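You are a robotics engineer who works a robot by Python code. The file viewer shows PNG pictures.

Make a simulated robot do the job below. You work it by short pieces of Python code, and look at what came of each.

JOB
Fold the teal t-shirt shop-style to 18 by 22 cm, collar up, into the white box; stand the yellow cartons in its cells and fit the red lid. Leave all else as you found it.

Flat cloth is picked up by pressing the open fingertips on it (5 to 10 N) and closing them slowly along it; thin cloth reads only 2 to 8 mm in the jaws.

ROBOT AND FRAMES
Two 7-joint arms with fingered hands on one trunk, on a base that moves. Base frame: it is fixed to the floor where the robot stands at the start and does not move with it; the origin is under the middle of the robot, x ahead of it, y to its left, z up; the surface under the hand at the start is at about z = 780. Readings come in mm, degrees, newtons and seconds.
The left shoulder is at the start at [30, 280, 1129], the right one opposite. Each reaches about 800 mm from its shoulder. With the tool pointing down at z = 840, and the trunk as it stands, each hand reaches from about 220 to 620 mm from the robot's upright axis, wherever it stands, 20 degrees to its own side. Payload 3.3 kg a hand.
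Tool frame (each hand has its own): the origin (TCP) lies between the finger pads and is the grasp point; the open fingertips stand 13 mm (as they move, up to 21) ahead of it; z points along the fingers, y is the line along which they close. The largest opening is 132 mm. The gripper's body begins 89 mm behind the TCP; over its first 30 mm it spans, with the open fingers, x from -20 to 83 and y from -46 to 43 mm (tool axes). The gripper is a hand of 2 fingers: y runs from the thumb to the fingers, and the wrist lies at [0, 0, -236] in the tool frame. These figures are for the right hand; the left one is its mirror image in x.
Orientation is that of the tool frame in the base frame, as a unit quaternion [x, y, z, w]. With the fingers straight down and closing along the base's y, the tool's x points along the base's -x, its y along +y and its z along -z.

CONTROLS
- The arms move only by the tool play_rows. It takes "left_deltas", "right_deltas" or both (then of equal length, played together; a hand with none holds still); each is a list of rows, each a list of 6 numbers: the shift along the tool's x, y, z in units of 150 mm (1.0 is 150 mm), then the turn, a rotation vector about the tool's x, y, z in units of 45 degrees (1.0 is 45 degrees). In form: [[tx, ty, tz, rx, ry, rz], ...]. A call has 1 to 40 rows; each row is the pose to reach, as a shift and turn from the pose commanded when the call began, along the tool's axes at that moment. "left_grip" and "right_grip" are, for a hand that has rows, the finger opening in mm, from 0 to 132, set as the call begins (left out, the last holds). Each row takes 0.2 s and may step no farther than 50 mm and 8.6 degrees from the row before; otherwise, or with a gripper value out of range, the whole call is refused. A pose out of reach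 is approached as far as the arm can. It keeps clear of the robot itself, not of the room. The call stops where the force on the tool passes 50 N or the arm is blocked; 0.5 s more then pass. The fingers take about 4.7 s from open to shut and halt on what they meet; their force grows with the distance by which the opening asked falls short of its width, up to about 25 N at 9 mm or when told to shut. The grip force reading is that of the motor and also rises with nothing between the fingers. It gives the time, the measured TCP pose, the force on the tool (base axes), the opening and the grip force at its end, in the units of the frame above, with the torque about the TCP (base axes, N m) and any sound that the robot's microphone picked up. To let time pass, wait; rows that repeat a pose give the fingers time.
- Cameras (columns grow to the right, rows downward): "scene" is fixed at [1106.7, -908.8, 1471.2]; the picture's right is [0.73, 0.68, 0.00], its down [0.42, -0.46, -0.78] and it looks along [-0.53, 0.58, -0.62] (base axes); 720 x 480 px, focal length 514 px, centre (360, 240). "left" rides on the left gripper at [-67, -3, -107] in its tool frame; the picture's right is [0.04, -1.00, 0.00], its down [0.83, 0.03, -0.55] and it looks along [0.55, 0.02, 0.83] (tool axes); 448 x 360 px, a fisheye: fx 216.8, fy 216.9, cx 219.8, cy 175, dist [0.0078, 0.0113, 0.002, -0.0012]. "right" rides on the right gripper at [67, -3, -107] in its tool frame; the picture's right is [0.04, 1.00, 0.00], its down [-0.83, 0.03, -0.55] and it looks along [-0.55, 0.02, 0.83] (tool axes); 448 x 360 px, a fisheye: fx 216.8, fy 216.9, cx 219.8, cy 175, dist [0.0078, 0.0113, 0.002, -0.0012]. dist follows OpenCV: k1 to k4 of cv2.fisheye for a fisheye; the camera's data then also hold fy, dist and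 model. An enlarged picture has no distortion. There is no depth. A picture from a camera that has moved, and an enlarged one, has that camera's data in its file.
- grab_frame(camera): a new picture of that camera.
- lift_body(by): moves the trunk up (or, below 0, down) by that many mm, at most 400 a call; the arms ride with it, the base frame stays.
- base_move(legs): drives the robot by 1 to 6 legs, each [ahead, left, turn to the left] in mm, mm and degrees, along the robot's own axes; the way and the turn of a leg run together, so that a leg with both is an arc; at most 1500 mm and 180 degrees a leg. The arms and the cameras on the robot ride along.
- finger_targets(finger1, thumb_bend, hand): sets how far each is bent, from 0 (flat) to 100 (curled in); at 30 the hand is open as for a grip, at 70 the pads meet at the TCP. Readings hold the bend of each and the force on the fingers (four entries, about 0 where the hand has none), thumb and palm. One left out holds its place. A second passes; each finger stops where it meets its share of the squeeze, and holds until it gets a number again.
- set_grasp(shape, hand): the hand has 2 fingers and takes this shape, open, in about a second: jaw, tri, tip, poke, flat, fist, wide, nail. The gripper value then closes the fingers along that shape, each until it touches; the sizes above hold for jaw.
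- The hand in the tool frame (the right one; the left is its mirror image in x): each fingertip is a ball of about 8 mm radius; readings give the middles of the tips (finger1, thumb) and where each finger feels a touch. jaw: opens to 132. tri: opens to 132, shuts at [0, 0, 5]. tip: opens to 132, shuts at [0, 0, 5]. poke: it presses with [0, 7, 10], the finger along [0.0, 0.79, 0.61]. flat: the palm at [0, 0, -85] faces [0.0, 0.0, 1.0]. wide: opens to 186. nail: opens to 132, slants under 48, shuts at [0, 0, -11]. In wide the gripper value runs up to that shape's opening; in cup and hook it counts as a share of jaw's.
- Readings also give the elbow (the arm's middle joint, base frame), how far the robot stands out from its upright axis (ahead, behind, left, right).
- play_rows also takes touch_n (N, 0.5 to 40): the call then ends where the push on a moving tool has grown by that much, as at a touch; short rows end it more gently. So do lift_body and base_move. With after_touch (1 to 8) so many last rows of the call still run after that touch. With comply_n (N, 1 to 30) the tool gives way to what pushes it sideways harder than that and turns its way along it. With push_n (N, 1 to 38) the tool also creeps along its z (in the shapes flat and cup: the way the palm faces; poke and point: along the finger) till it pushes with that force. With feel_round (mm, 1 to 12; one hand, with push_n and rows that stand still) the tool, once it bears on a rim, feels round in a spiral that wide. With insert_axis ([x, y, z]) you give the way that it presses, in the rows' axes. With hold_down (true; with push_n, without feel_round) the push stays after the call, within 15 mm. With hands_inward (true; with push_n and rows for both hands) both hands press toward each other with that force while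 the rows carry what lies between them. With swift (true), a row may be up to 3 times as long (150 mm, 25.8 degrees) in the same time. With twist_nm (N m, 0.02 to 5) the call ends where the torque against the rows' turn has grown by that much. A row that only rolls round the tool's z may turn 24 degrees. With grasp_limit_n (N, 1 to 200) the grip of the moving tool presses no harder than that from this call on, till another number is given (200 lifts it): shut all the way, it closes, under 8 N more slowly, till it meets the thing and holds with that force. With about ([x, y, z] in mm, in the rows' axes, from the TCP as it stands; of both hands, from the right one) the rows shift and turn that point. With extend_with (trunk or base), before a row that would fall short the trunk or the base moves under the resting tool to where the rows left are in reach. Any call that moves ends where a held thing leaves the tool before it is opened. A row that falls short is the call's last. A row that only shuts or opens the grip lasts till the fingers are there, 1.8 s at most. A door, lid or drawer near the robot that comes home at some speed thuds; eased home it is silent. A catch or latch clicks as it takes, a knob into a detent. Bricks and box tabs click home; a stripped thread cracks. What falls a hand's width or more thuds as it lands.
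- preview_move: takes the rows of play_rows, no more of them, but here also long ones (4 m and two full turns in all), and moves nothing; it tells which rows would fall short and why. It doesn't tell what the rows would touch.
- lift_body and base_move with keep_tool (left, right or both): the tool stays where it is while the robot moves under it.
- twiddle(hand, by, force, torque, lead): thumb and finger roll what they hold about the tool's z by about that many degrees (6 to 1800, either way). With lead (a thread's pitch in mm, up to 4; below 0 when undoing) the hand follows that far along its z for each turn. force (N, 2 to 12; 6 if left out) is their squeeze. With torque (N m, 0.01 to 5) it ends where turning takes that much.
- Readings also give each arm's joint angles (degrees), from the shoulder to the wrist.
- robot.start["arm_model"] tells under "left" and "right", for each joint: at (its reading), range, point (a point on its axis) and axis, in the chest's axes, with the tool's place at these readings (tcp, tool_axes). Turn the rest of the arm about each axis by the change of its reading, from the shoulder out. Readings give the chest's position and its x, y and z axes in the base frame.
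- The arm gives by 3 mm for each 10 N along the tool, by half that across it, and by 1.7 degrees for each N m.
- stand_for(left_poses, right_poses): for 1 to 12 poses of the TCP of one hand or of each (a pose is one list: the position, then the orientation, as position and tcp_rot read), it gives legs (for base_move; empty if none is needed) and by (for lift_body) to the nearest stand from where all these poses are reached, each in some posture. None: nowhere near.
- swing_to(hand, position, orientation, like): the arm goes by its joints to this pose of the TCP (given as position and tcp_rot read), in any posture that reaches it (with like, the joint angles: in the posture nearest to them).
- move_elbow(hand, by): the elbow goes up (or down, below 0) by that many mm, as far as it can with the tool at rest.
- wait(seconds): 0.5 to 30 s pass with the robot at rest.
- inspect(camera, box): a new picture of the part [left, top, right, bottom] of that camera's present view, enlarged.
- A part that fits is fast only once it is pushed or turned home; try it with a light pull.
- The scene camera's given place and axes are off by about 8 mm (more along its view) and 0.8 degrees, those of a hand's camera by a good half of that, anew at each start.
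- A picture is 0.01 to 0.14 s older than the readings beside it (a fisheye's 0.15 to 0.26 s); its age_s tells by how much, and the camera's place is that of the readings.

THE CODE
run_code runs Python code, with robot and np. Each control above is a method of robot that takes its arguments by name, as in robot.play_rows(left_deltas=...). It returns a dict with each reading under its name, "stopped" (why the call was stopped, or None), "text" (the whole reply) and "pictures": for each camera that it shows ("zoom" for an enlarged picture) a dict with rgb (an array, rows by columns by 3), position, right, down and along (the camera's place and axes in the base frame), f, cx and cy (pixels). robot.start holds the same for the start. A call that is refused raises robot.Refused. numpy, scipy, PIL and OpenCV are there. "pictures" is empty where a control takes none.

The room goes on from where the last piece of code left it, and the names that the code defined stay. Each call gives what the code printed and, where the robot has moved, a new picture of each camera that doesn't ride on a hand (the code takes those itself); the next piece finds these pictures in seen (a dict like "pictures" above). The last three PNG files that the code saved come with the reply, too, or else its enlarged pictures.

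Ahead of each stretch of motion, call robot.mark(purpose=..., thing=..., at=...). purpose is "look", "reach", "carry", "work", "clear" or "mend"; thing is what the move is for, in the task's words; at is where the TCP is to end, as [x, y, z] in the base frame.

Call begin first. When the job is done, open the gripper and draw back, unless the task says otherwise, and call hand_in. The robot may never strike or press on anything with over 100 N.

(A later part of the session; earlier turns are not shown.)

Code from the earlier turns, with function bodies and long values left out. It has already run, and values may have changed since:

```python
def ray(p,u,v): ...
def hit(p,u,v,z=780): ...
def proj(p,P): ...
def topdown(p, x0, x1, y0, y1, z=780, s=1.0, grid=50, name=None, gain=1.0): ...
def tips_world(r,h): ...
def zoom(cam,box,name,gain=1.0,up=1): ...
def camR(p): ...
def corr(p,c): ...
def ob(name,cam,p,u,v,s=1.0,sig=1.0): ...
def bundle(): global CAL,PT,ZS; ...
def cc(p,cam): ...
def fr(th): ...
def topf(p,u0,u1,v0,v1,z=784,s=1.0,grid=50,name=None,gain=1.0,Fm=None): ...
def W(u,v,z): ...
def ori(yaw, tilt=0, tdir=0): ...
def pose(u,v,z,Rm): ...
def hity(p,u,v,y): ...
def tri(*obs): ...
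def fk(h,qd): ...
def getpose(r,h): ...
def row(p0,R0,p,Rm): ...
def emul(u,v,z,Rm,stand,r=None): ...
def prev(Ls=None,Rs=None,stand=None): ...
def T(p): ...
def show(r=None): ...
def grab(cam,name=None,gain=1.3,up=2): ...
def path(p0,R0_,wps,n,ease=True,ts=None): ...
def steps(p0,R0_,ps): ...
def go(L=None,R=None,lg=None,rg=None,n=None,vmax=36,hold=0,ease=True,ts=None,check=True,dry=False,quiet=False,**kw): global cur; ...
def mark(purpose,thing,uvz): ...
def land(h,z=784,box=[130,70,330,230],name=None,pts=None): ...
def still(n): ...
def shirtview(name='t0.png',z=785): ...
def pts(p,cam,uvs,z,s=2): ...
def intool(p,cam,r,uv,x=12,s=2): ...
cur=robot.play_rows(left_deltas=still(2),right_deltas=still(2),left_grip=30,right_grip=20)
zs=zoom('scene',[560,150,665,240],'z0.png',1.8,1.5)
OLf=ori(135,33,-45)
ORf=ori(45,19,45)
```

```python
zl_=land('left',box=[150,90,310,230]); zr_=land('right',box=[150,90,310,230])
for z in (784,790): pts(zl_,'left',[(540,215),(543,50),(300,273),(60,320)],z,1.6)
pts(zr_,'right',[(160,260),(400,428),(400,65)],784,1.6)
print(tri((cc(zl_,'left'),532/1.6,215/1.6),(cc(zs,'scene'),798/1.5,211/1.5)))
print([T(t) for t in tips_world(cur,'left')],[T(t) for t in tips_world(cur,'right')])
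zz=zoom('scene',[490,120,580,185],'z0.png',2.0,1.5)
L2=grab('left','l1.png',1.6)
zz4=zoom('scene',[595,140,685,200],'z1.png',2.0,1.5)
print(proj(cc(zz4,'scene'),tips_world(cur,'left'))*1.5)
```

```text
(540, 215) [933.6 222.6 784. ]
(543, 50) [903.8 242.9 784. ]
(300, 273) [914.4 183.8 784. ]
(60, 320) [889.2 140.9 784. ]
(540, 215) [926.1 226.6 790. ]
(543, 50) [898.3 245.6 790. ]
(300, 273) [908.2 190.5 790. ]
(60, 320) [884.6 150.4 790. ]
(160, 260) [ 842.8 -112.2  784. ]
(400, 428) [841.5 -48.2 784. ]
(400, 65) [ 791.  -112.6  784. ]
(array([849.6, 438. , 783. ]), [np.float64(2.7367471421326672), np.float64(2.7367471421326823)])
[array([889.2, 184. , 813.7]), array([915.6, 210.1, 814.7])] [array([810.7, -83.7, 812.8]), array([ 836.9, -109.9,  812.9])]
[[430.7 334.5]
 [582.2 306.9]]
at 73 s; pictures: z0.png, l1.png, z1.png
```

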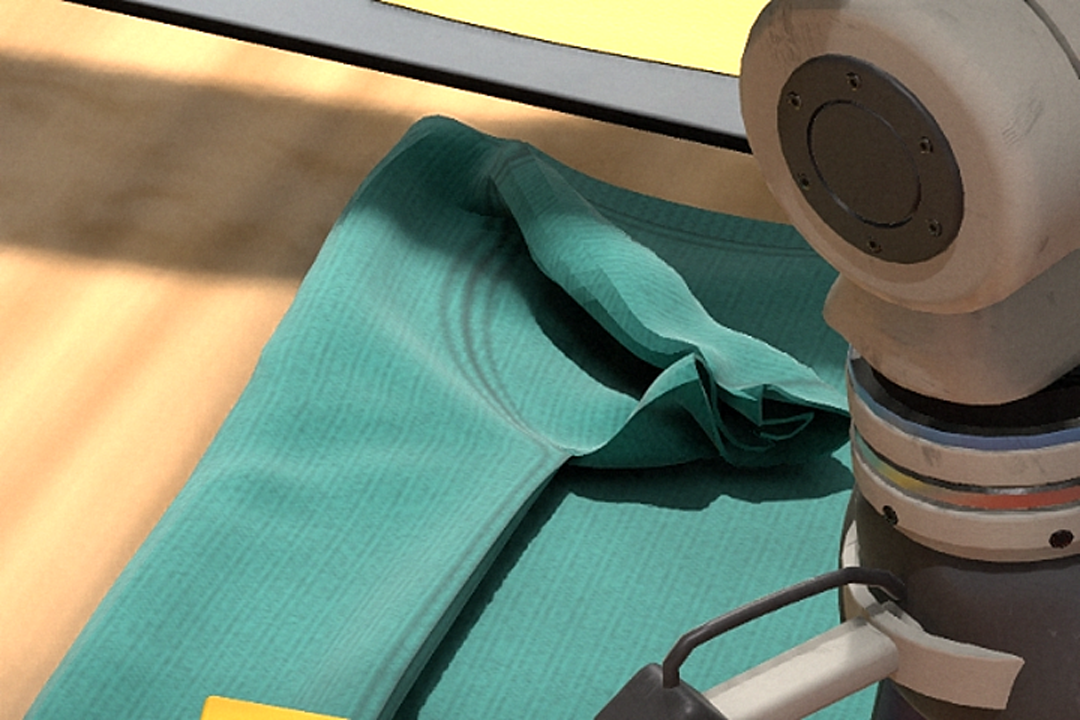

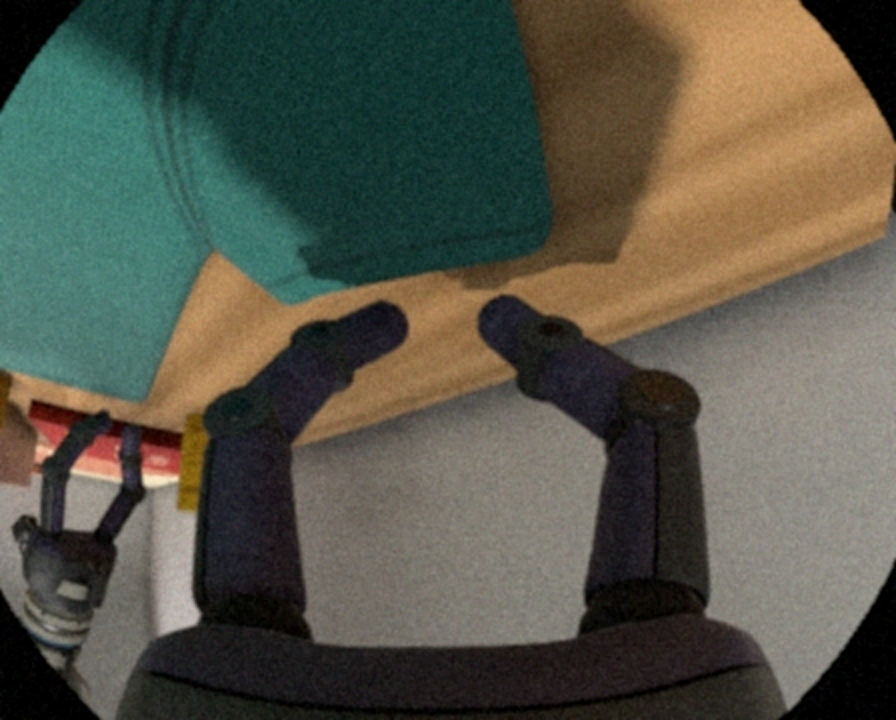

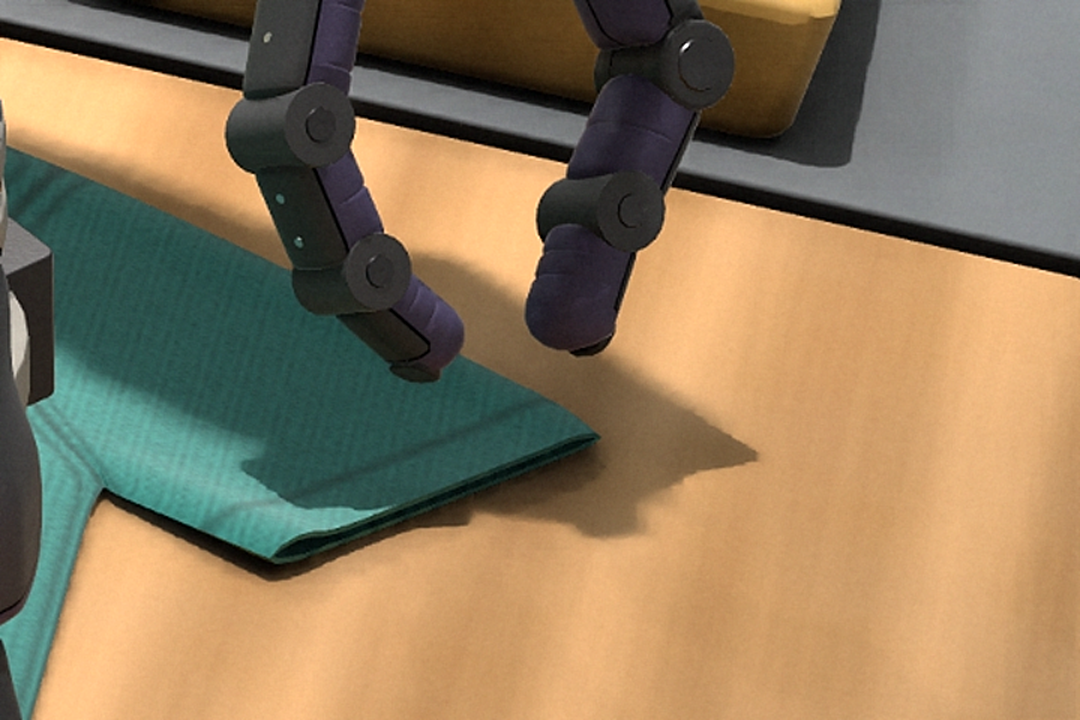

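```python
mark('mend','teal t-shirt',(640,180,835))
go(L=[(790,195,865,ori(100,15,-45)),(642,183,840,ori(56,0,0))],lg=36,n=13)
L2=grab('left','l1.png',1.6)
zz2=zoom('left',[110,10,330,200],'z2.png',2.0,2)
topf(cc(zz2,'left'),560,780,100,330,z=800,s=4,grid=25,name='t1.png',gain=2);
```

```text
rows 14
t 77.0 stopped None
left uvz [642.  181.2 839. ] z [-0.0, 0.0, -1.0] y [-0.83, 0.55, 0.0] F [0.2 0.  0.3] w 35.1 gf 0.0 tips [[-0.4, 26.1, 5.0], [-0.2, -27.2, 4.7]] ff [0.0, 0.0, 0.1, 0.0, 0.0, 0.0] q [119.8, 13.8, -126.8, 105.3, -55.1, 17.8, -35.4]
right uvz [821.8 -98.1 817.5] z [0.23, 0.23, -0.95] y [-0.71, 0.71, 0.0] F [0.2 0.7 0.2] w 20.2 gf 0.0 tips [[-0.3, 17.8, 5.2], [-0.4, -19.3, 5.1]] ff [0.0, 0.0, 0.0, 0.1, 0.0, 0.0] q [100.6, 6.7, -117.5, 57.9, -51.2, 16.7, 14.3]
base [254.8  11.4] 0.02 chest [ 270.4   10.5 1129.1]
   left joints allow a turn about the tool's z of [140.0, -210.0]
at 77 s; pictures: scene, l1.png, z2.png, t1.png
```

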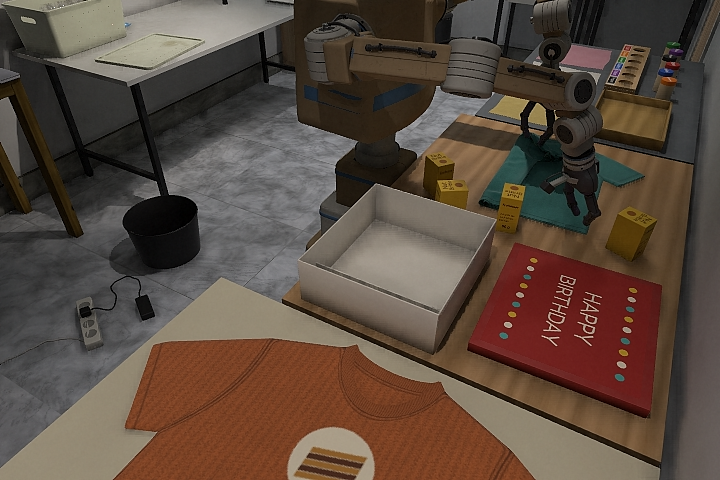

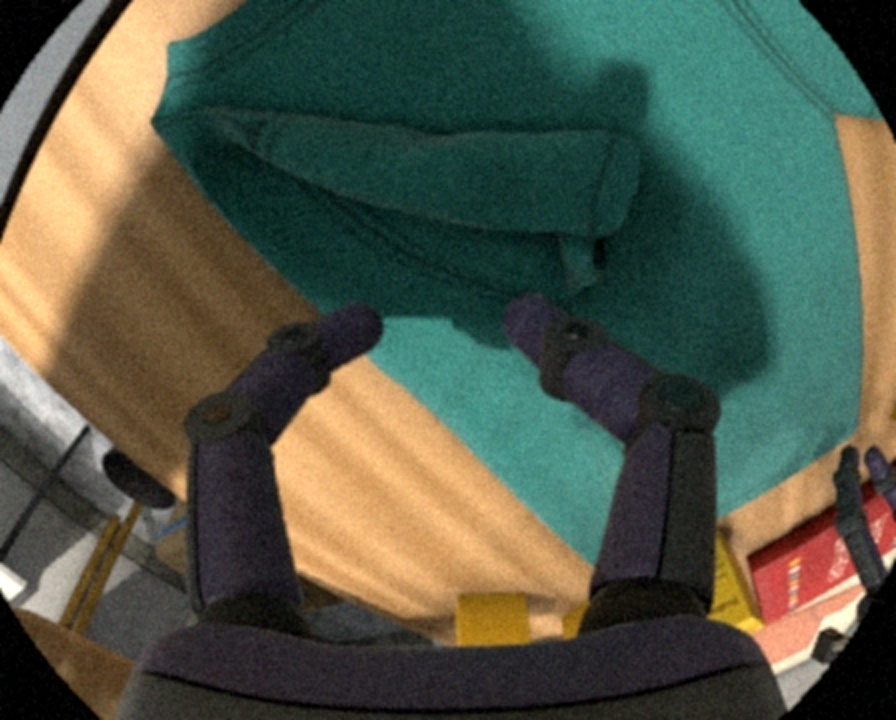

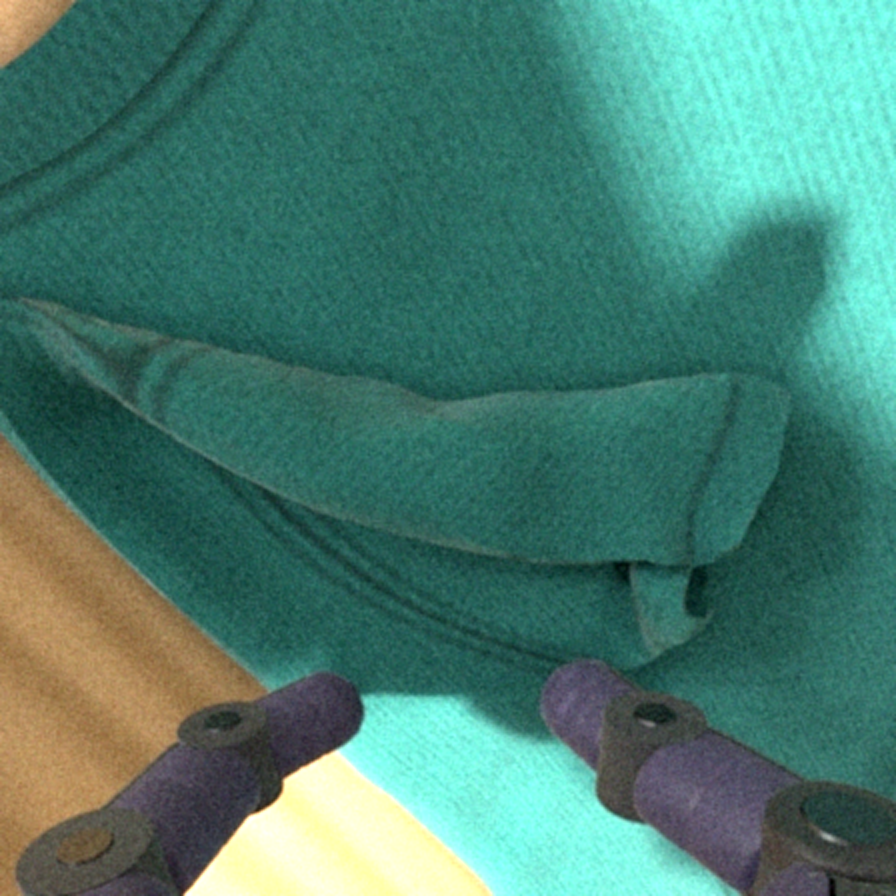

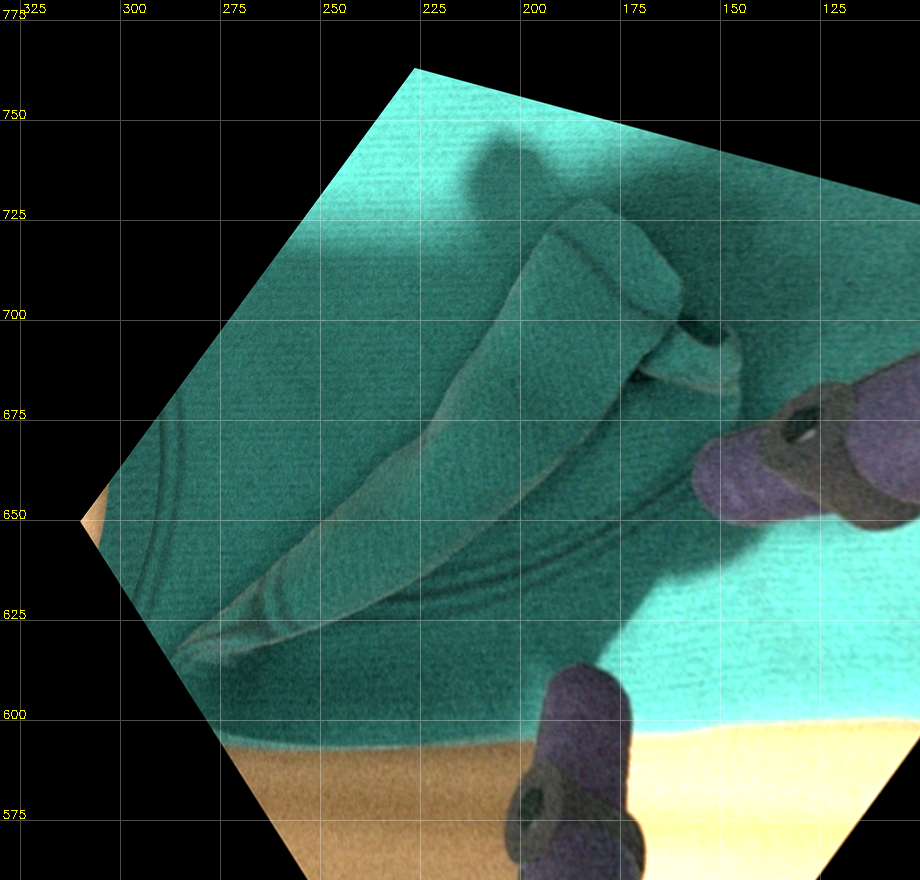

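```python
O=ori(43,0,0)
mark('mend','teal t-shirt',(728,238,806))
go(L=[(648,184,808,O),(664,195,805,O),(730,238,803,O),(748,246,825,O)],n=15,ts=[0,0.2,0.33,0.85,1],ease=False)
L2=grab('left','l1.png',1.6)
zz=zoom('scene',[490,120,580,185],'z0.png',2.0,1.5)
topf(cc(L2,'left'),560,800,60,330,z=795,s=3.5,grid=25,name='t1.png',gain=2);
```

```text
rows 15
t 80.5 stopped None
left uvz [748.1 245.4 825.1] z [0.0, 0.0, -1.0] y [-0.68, 0.73, -0.0] F [ 0.   0.  -0.3] w 35.1 gf 0.0 tips [[-0.4, 26.1, 5.0], [-0.2, -27.2, 4.7]] ff [0.0, 0.1, 0.0, 0.0, 0.0, 0.0] q [109.4, 14.0, -127.5, 70.0, -63.3, 25.9, -80.6]
right uvz [821.9 -97.9 817.5] z [0.23, 0.23, -0.95] y [-0.71, 0.71, 0.0] F [-0.1  0.8  0.1] w 20.2 gf 0.2 tips [[-0.3, 17.8, 5.2], [-0.4, -19.3, 5.1]] ff [0.1, 0.0, 0.0, 0.0, 0.0, 0.1] q [100.7, 6.8, -117.5, 58.1, -51.2, 16.6, 14.4]
base [254.8  11.4] 0.02 chest [ 270.8   10.7 1128.9]
   left joints allow a turn about the tool's z of [100.0, -260.0]
at 80 s; pictures: scene, l1.png, z0.png, t1.png
```

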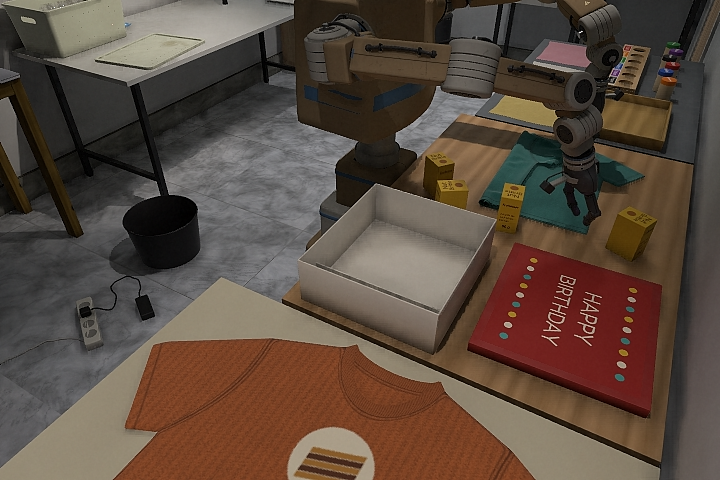

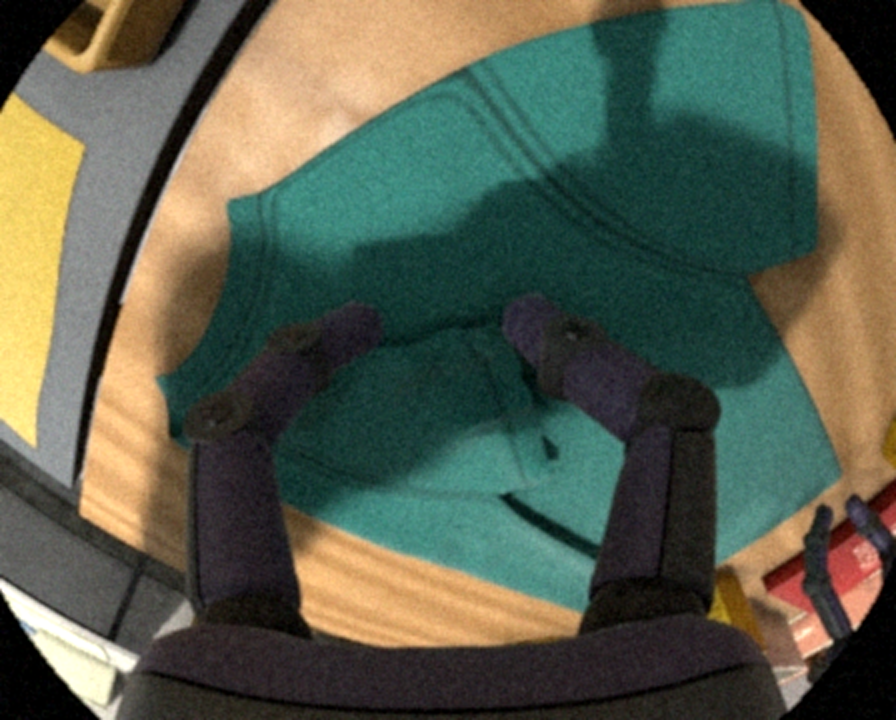

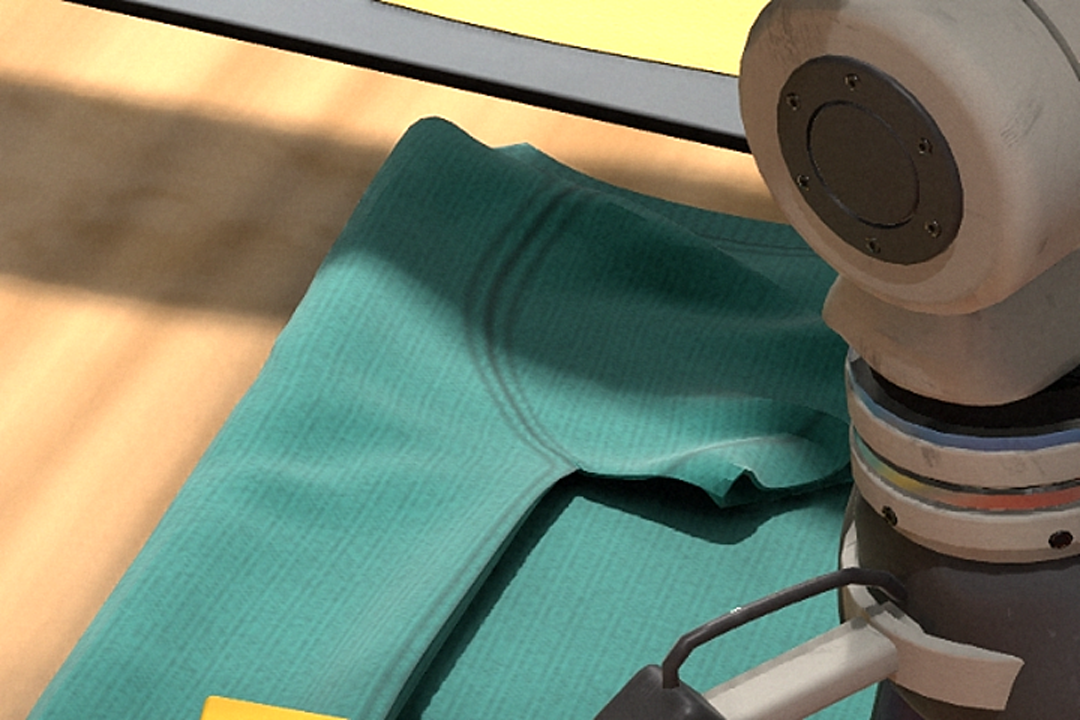

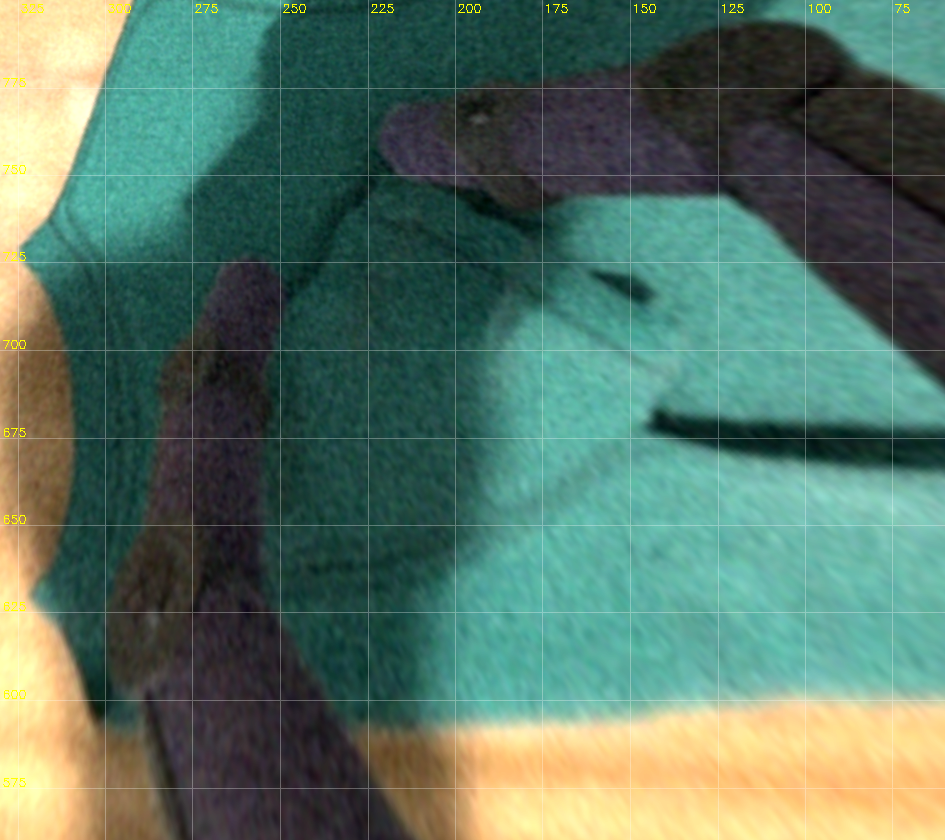

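```python
mark('reach','teal t-shirt',(901,207,796))
go(L=[(830,228,850,ori(92,18,-45)),(897,210,822,OLf),(901,207.5,798,OLf)],
   R=[(821,-96,815,ORf),(820.5,-94,810,ORf),(820,-93,797.5,ORf)],lg=20,n=16,ts=[0,0.42,0.8,1],quiet=True)
cur=robot.play_rows(left_deltas=still(4),right_deltas=still(4),push_n=7); show()
land('left',box=[150,90,310,230]); land('right',box=[150,90,310,230]);
```

```text
t 87.3 stopped None
left uvz [906.6 206.  795. ] z [0.39, -0.39, -0.84] y [-0.71, -0.7, -0.0] F [-1.7  1.   6.4] w 20.8 gf 0.1 tips [[0.3, 17.5, 4.5], [0.9, -18.3, 3.7]] ff [0.8, 0.0, 0.0, 0.0, 2.6, 0.1] q [86.3, 8.2, -107.4, 20.7, -44.3, 28.4, -17.7]
right uvz [821.2 -91.5 795.3] z [0.23, 0.23, -0.94] y [-0.71, 0.71, -0.0] F [-0.5 -0.1  6.4] w 20.8 gf 0.0 tips [[0.5, 16.8, 5.0], [0.0, -18.2, 4.2]] ff [0.0, 0.0, 0.1, 0.0, 0.0, 0.0] q [97.5, 5.1, -118.1, 55.3, -49.4, 15.6, 13.8]
base [254.8  11.4] 0.02 chest [ 269.2   10.6 1129.1]
   left joints allow a turn about the tool's z of [190.0, -190.0]
   right joints allow a turn about the tool's z of [280.0, -210.0]
at 87 s; pictures: scene, l2.png, r2.png
```

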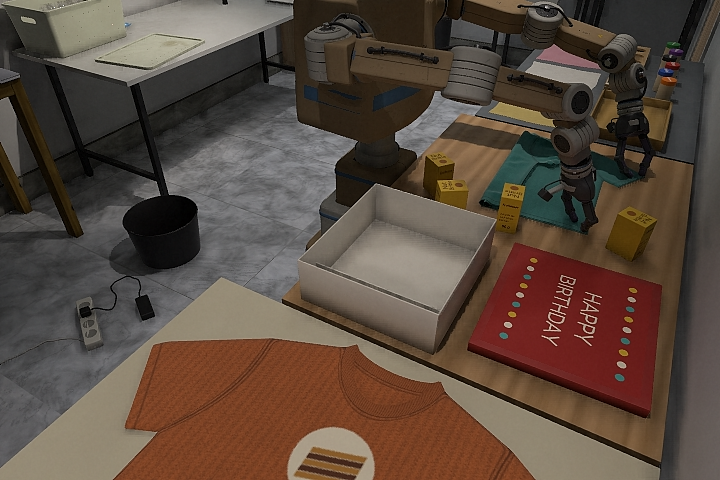

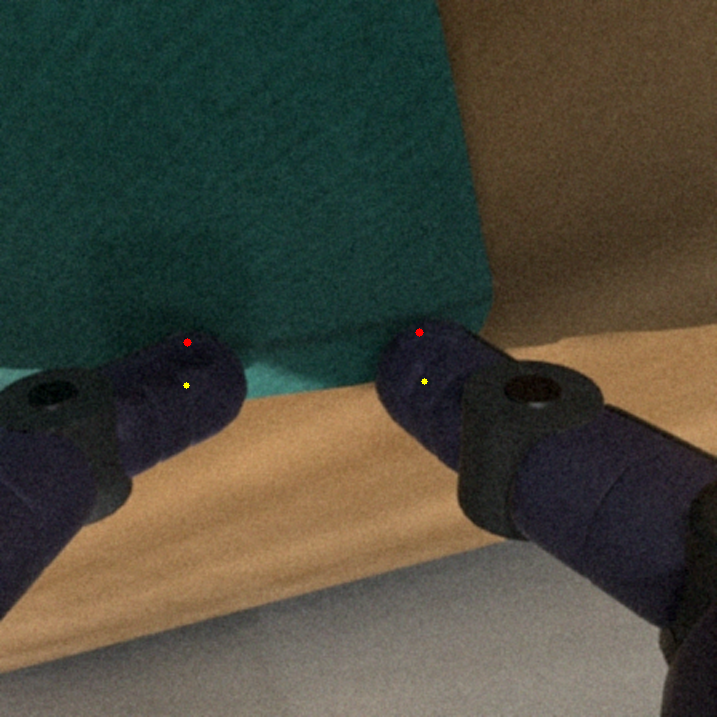

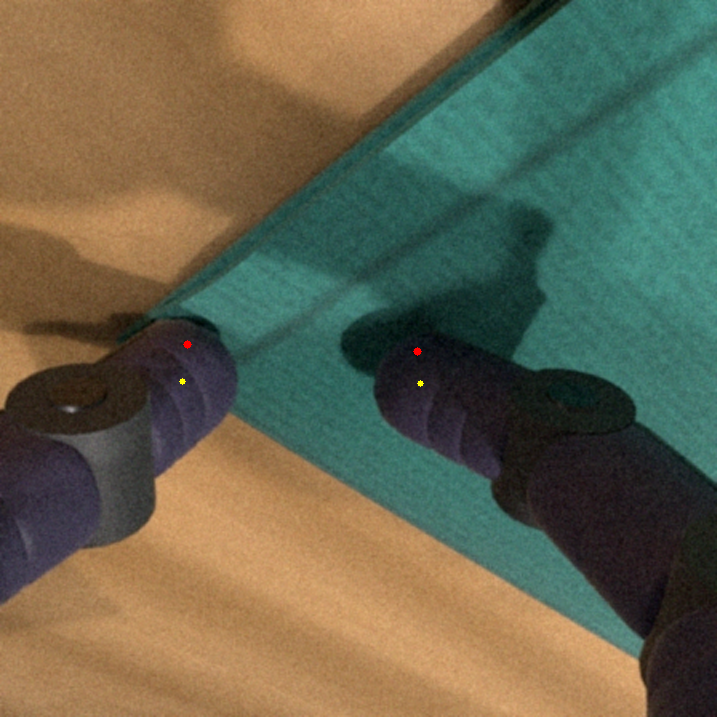

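```python
cur=robot.play_rows(left_deltas=still(5),right_deltas=still(5),left_grip=0,right_grip=0,push_n=7); show()
land('left',box=[150,90,310,230]); land('right',box=[150,90,310,230]); shirtview(z=788);
```

```text
t 90.1 stopped None
left uvz [907.4 205.3 796.3] z [0.39, -0.39, -0.84] y [-0.71, -0.71, -0.0] F [0.8 1.5 7.9] w 0.0 gf 25.0 tips [[0.5, 8.6, 6.1], [-0.4, -8.2, 5.7]] ff [0.0, 0.0, 0.1, 0.0, 4.1, 0.1] q [86.4, 8.1, -107.3, 20.8, -44.3, 28.2, -17.7]
right uvz [821.7 -91.4 796.4] z [0.23, 0.24, -0.94] y [-0.71, 0.71, 0.0] F [-1.7  0.7  7.2] w 0.0 gf 25.4 tips [[0.3, 7.5, 6.2], [-0.4, -2.5, 4.9]] ff [0.0, 0.0, 0.0, 0.0, 0.1, 0.0] q [97.6, 5.1, -118.1, 55.1, -49.4, 15.9, 13.6]
base [254.8  11.4] 0.02 chest [ 269.2   10.9 1129. ]
   left joints allow a turn about the tool's z of [190.0, -190.0]
   right joints allow a turn about the tool's z of [280.0, -210.0]
at 90 s; pictures: scene, l2.png, r2.png, t0.png
```

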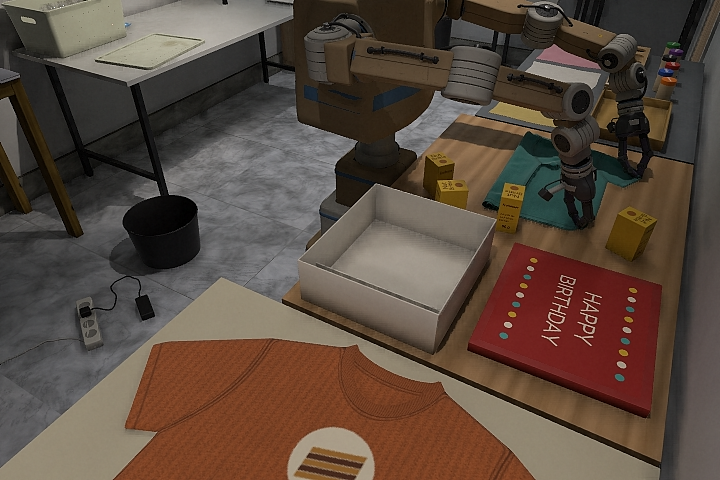

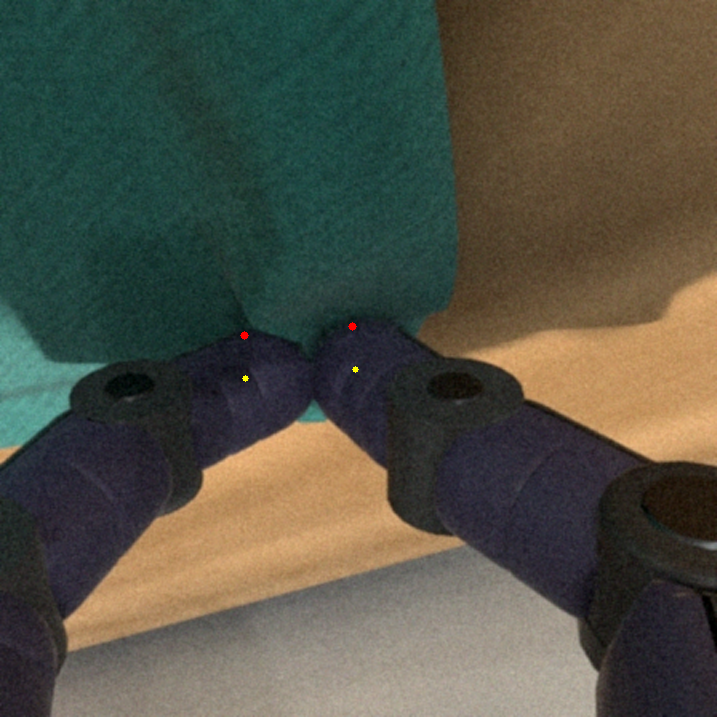

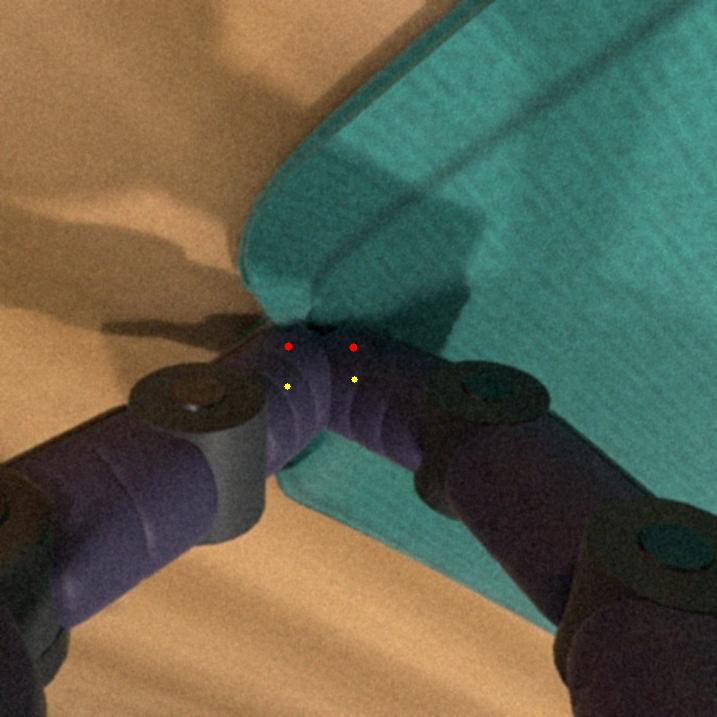

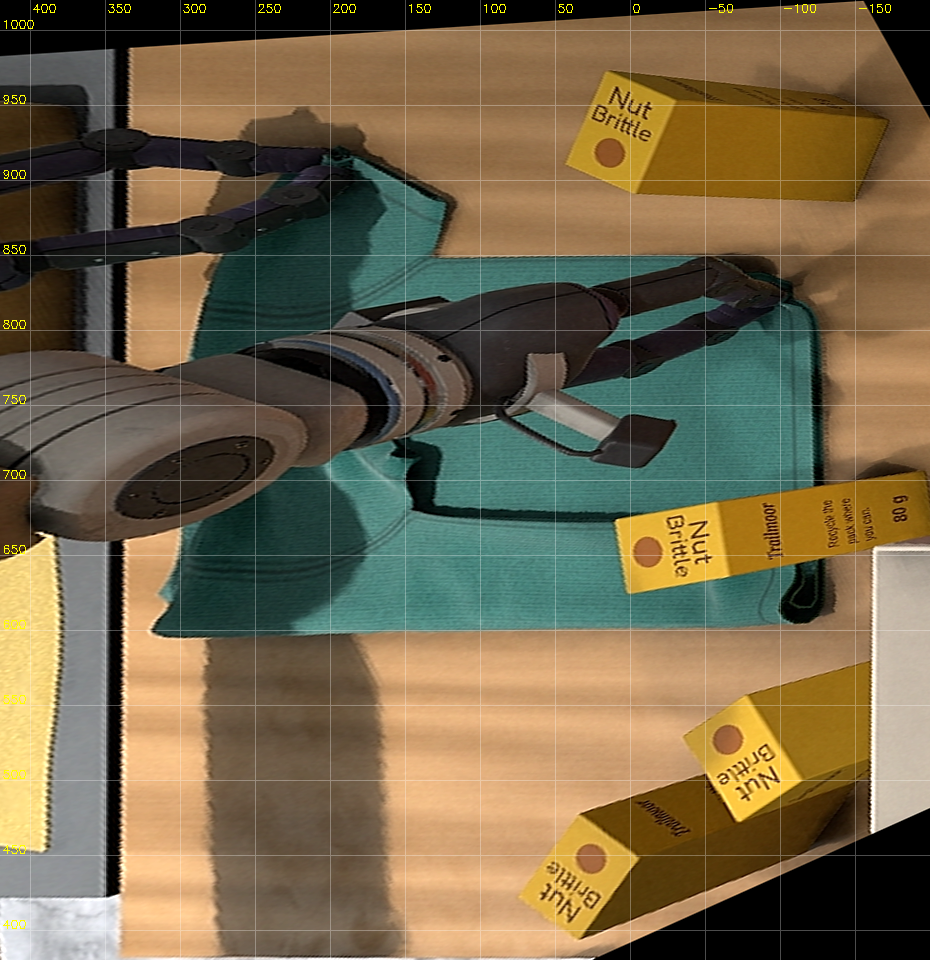

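```python
mark('work','teal t-shirt',(885,205,835))
go(L=[(885,205,835,ori(126,31,-42))],R=[(816,-93,812,ori(52,18,42))],n=5)
land('left',box=[130,70,330,250]); land('right',box=[130,70,330,250]); zz=zoom('scene',[540,140,675,240],'z0.png',2.0,1.5)
```

```text
rows 5
t 92.6 stopped None
left uvz [881.2 204.9 832.8] z [0.38, -0.34, -0.86] y [-0.79, -0.61, -0.11] F [0.1 0.3 0.1] w 0.0 gf 11.7 tips [[0.5, 8.6, 6.1], [-0.4, -8.2, 5.7]] ff [0.1, 0.0, 0.1, 0.1, 0.0, 0.0] q [91.3, 20.7, -95.8, 49.2, -53.9, 9.3, -22.0]
right uvz [815.6 -92.9 808.5] z [0.23, 0.2, -0.95] y [-0.78, 0.62, -0.05] F [-0.4  0.6  0. ] w 0.0 gf 3.3 tips [[0.2, 6.3, 5.5], [0.0, -6.4, 3.6]] ff [0.0, 0.0, 0.0, 0.0, 0.0, 0.0] q [100.7, 5.2, -119.2, 59.2, -50.8, 15.4, 10.0]
base [254.8  11.4] 0.02 chest [ 270.9   11.1 1128.9]
   left joints allow a turn about the tool's z of [190.0, -360.0]
   right joints allow a turn about the tool's z of [270.0, -200.0]
at 95 s; pictures: scene, l2.png, r2.png, z0.png
```

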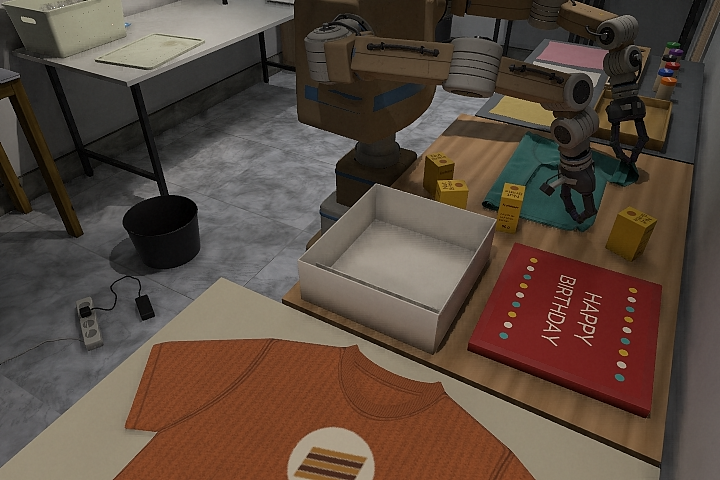

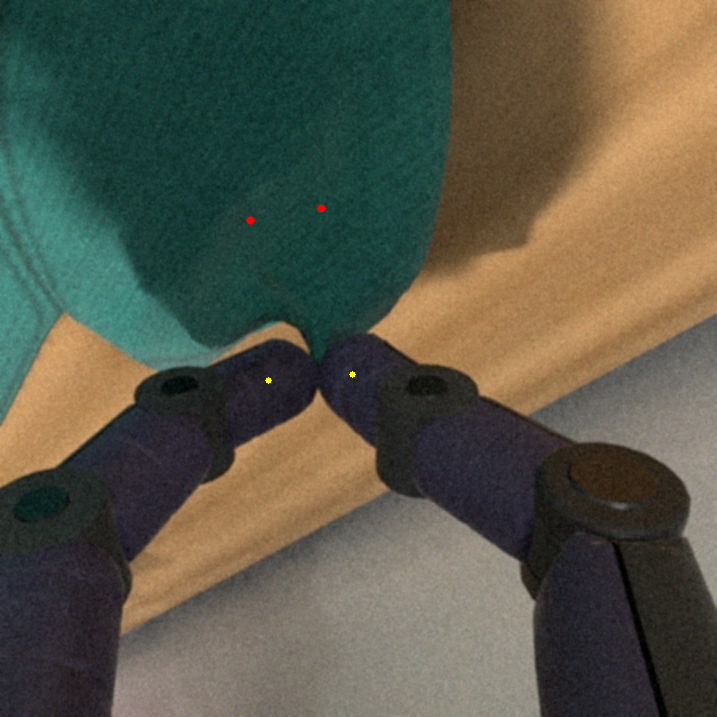

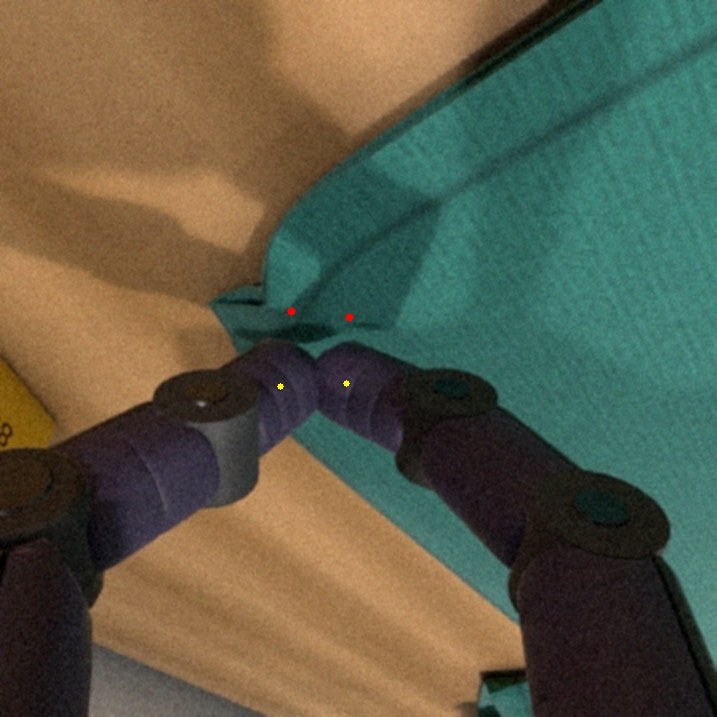

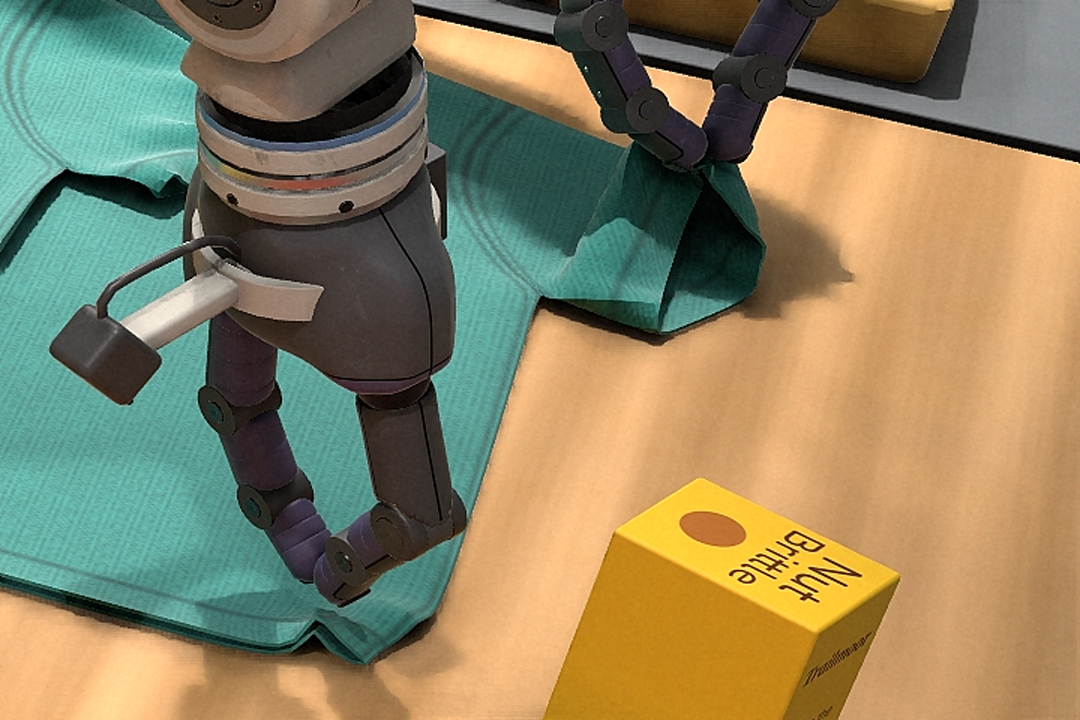

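```python
zr_=land('right',box=[130,70,330,250])
pts(zr_,'right',[(211,302),(265,288),(272,230),(500,60),(400,520)],785,1.6)
pts(zr_,'right',[(270,250),(300,320)],792,1.6)
topf(cc(zr_,'right'),770,880,-140,-20,z=785,s=6,grid=10,name='t1.png',gain=1.6);
```

```text
(211, 302) [ 833.4 -108.4  785. ]
(265, 288) [ 821.3 -105.   785. ]
(272, 230) [ 811.2 -115.   785. ]
(500, 60) [ 763.8 -119.   785. ]
(400, 520) [845.1 -11.7 785. ]
(270, 250) [ 810.4 -115.3  792. ]
(300, 320) [816.2 -98.9 792. ]
at 99 s; pictures: r2.png, t1.png
```

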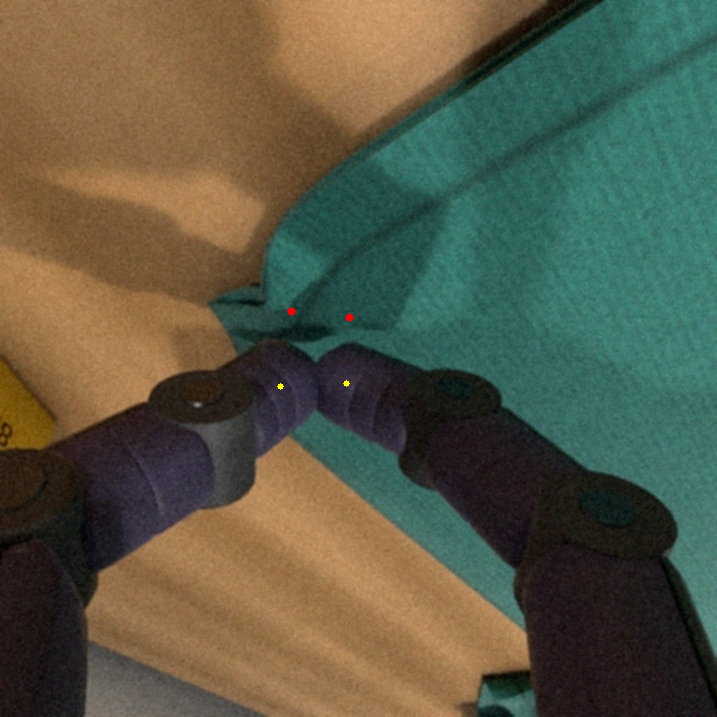

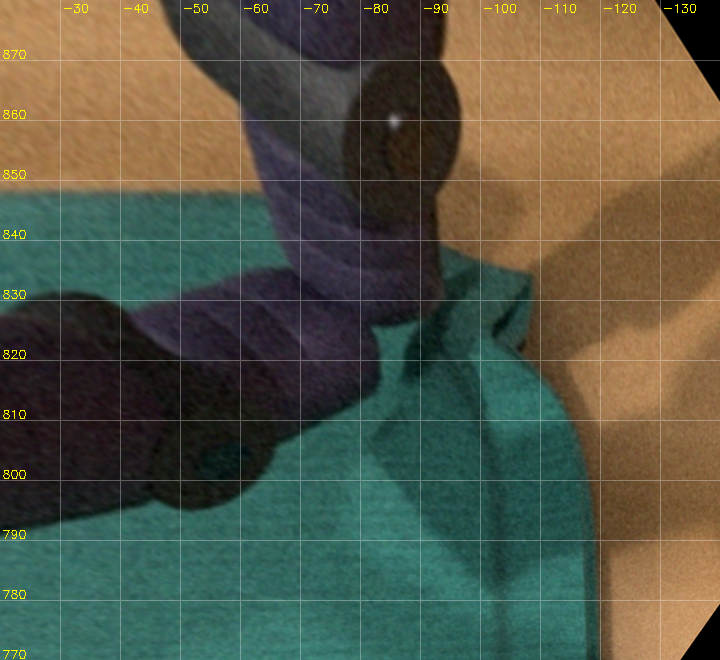

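```python
mark('mend','teal t-shirt',(813,-89,796))
go(R=[(813,-89.5,809,ORf)],rg=26,n=3,hold=3,quiet=True)
go(R=[(812.5,-89.5,797.5,ORf)],n=2,quiet=True)
cur=robot.play_rows(right_deltas=still(4),push_n=8); show()
land('right',box=[150,90,310,230],name='z0.png')
cur=robot.play_rows(right_deltas=still(6),right_grip=0,push_n=8); show()
land('right',box=[150,90,310,230]); land('left',box=[150,90,310,230]);
```

```text
t 104.0 stopped None
left uvz [880.8 204.5 832.2] z [0.38, -0.34, -0.86] y [-0.79, -0.61, -0.1] F [0.1 0.2 0. ] w 0.0 gf 11.2 tips [[0.5, 8.6, 6.1], [-0.4, -8.2, 5.7]] ff [0.0, 0.1, 0.1, 0.0, 0.0, 0.0] q [91.2, 20.4, -96.0, 48.7, -53.8, 9.6, -22.2]
right uvz [813.9 -88.1 795.2] z [0.24, 0.23, -0.94] y [-0.71, 0.71, -0.01] F [-1.8 -0.2  7.6] w 26.8 gf 0.1 tips [[0.5, 21.0, 4.4], [0.4, -21.7, 3.3]] ff [0.0, 0.0, 0.0, 0.1, 0.1, 0.0] q [97.8, 6.4, -116.6, 59.5, -50.0, 12.4, 15.0]
base [254.8  11.4] 0.02 chest [ 269.9   11.  1129. ]
   right joints allow a turn about the tool's z of [270.0, -210.0]
t 107.3 stopped None
left uvz [881.  204.6 832.3] z [0.38, -0.34, -0.86] y [-0.79, -0.61, -0.11] F [0.2 0.4 0. ] w 0.0 gf 11.2 tips [[0.5, 8.6, 6.1], [-0.4, -8.2, 5.7]] ff [0.0, 0.0, 0.0, 0.0, 0.1, 0.0] q [91.2, 20.4, -95.9, 48.8, -53.8, 9.5, -22.1]
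right uvz [815.2 -88.  795.8] z [0.24, 0.23, -0.94] y [-0.71, 0.71, -0.01] F [ 0.4 -0.3  7.8] w 0.0 gf 24.6 tips [[-0.2, 10.9, 5.7], [0.2, -4.1, 5.5]] ff [0.0, 0.0, 0.0, 0.1, 0.0, 0.0] q [97.8, 6.4, -116.6, 59.4, -50.0, 12.2, 15.0]
base [254.8  11.4] 0.02 chest [ 270.1   11.  1129. ]
   right joints allow a turn about the tool's z of [270.0, -210.0]
at 107 s; pictures: scene, z0.png, r2.png, l2.png
```

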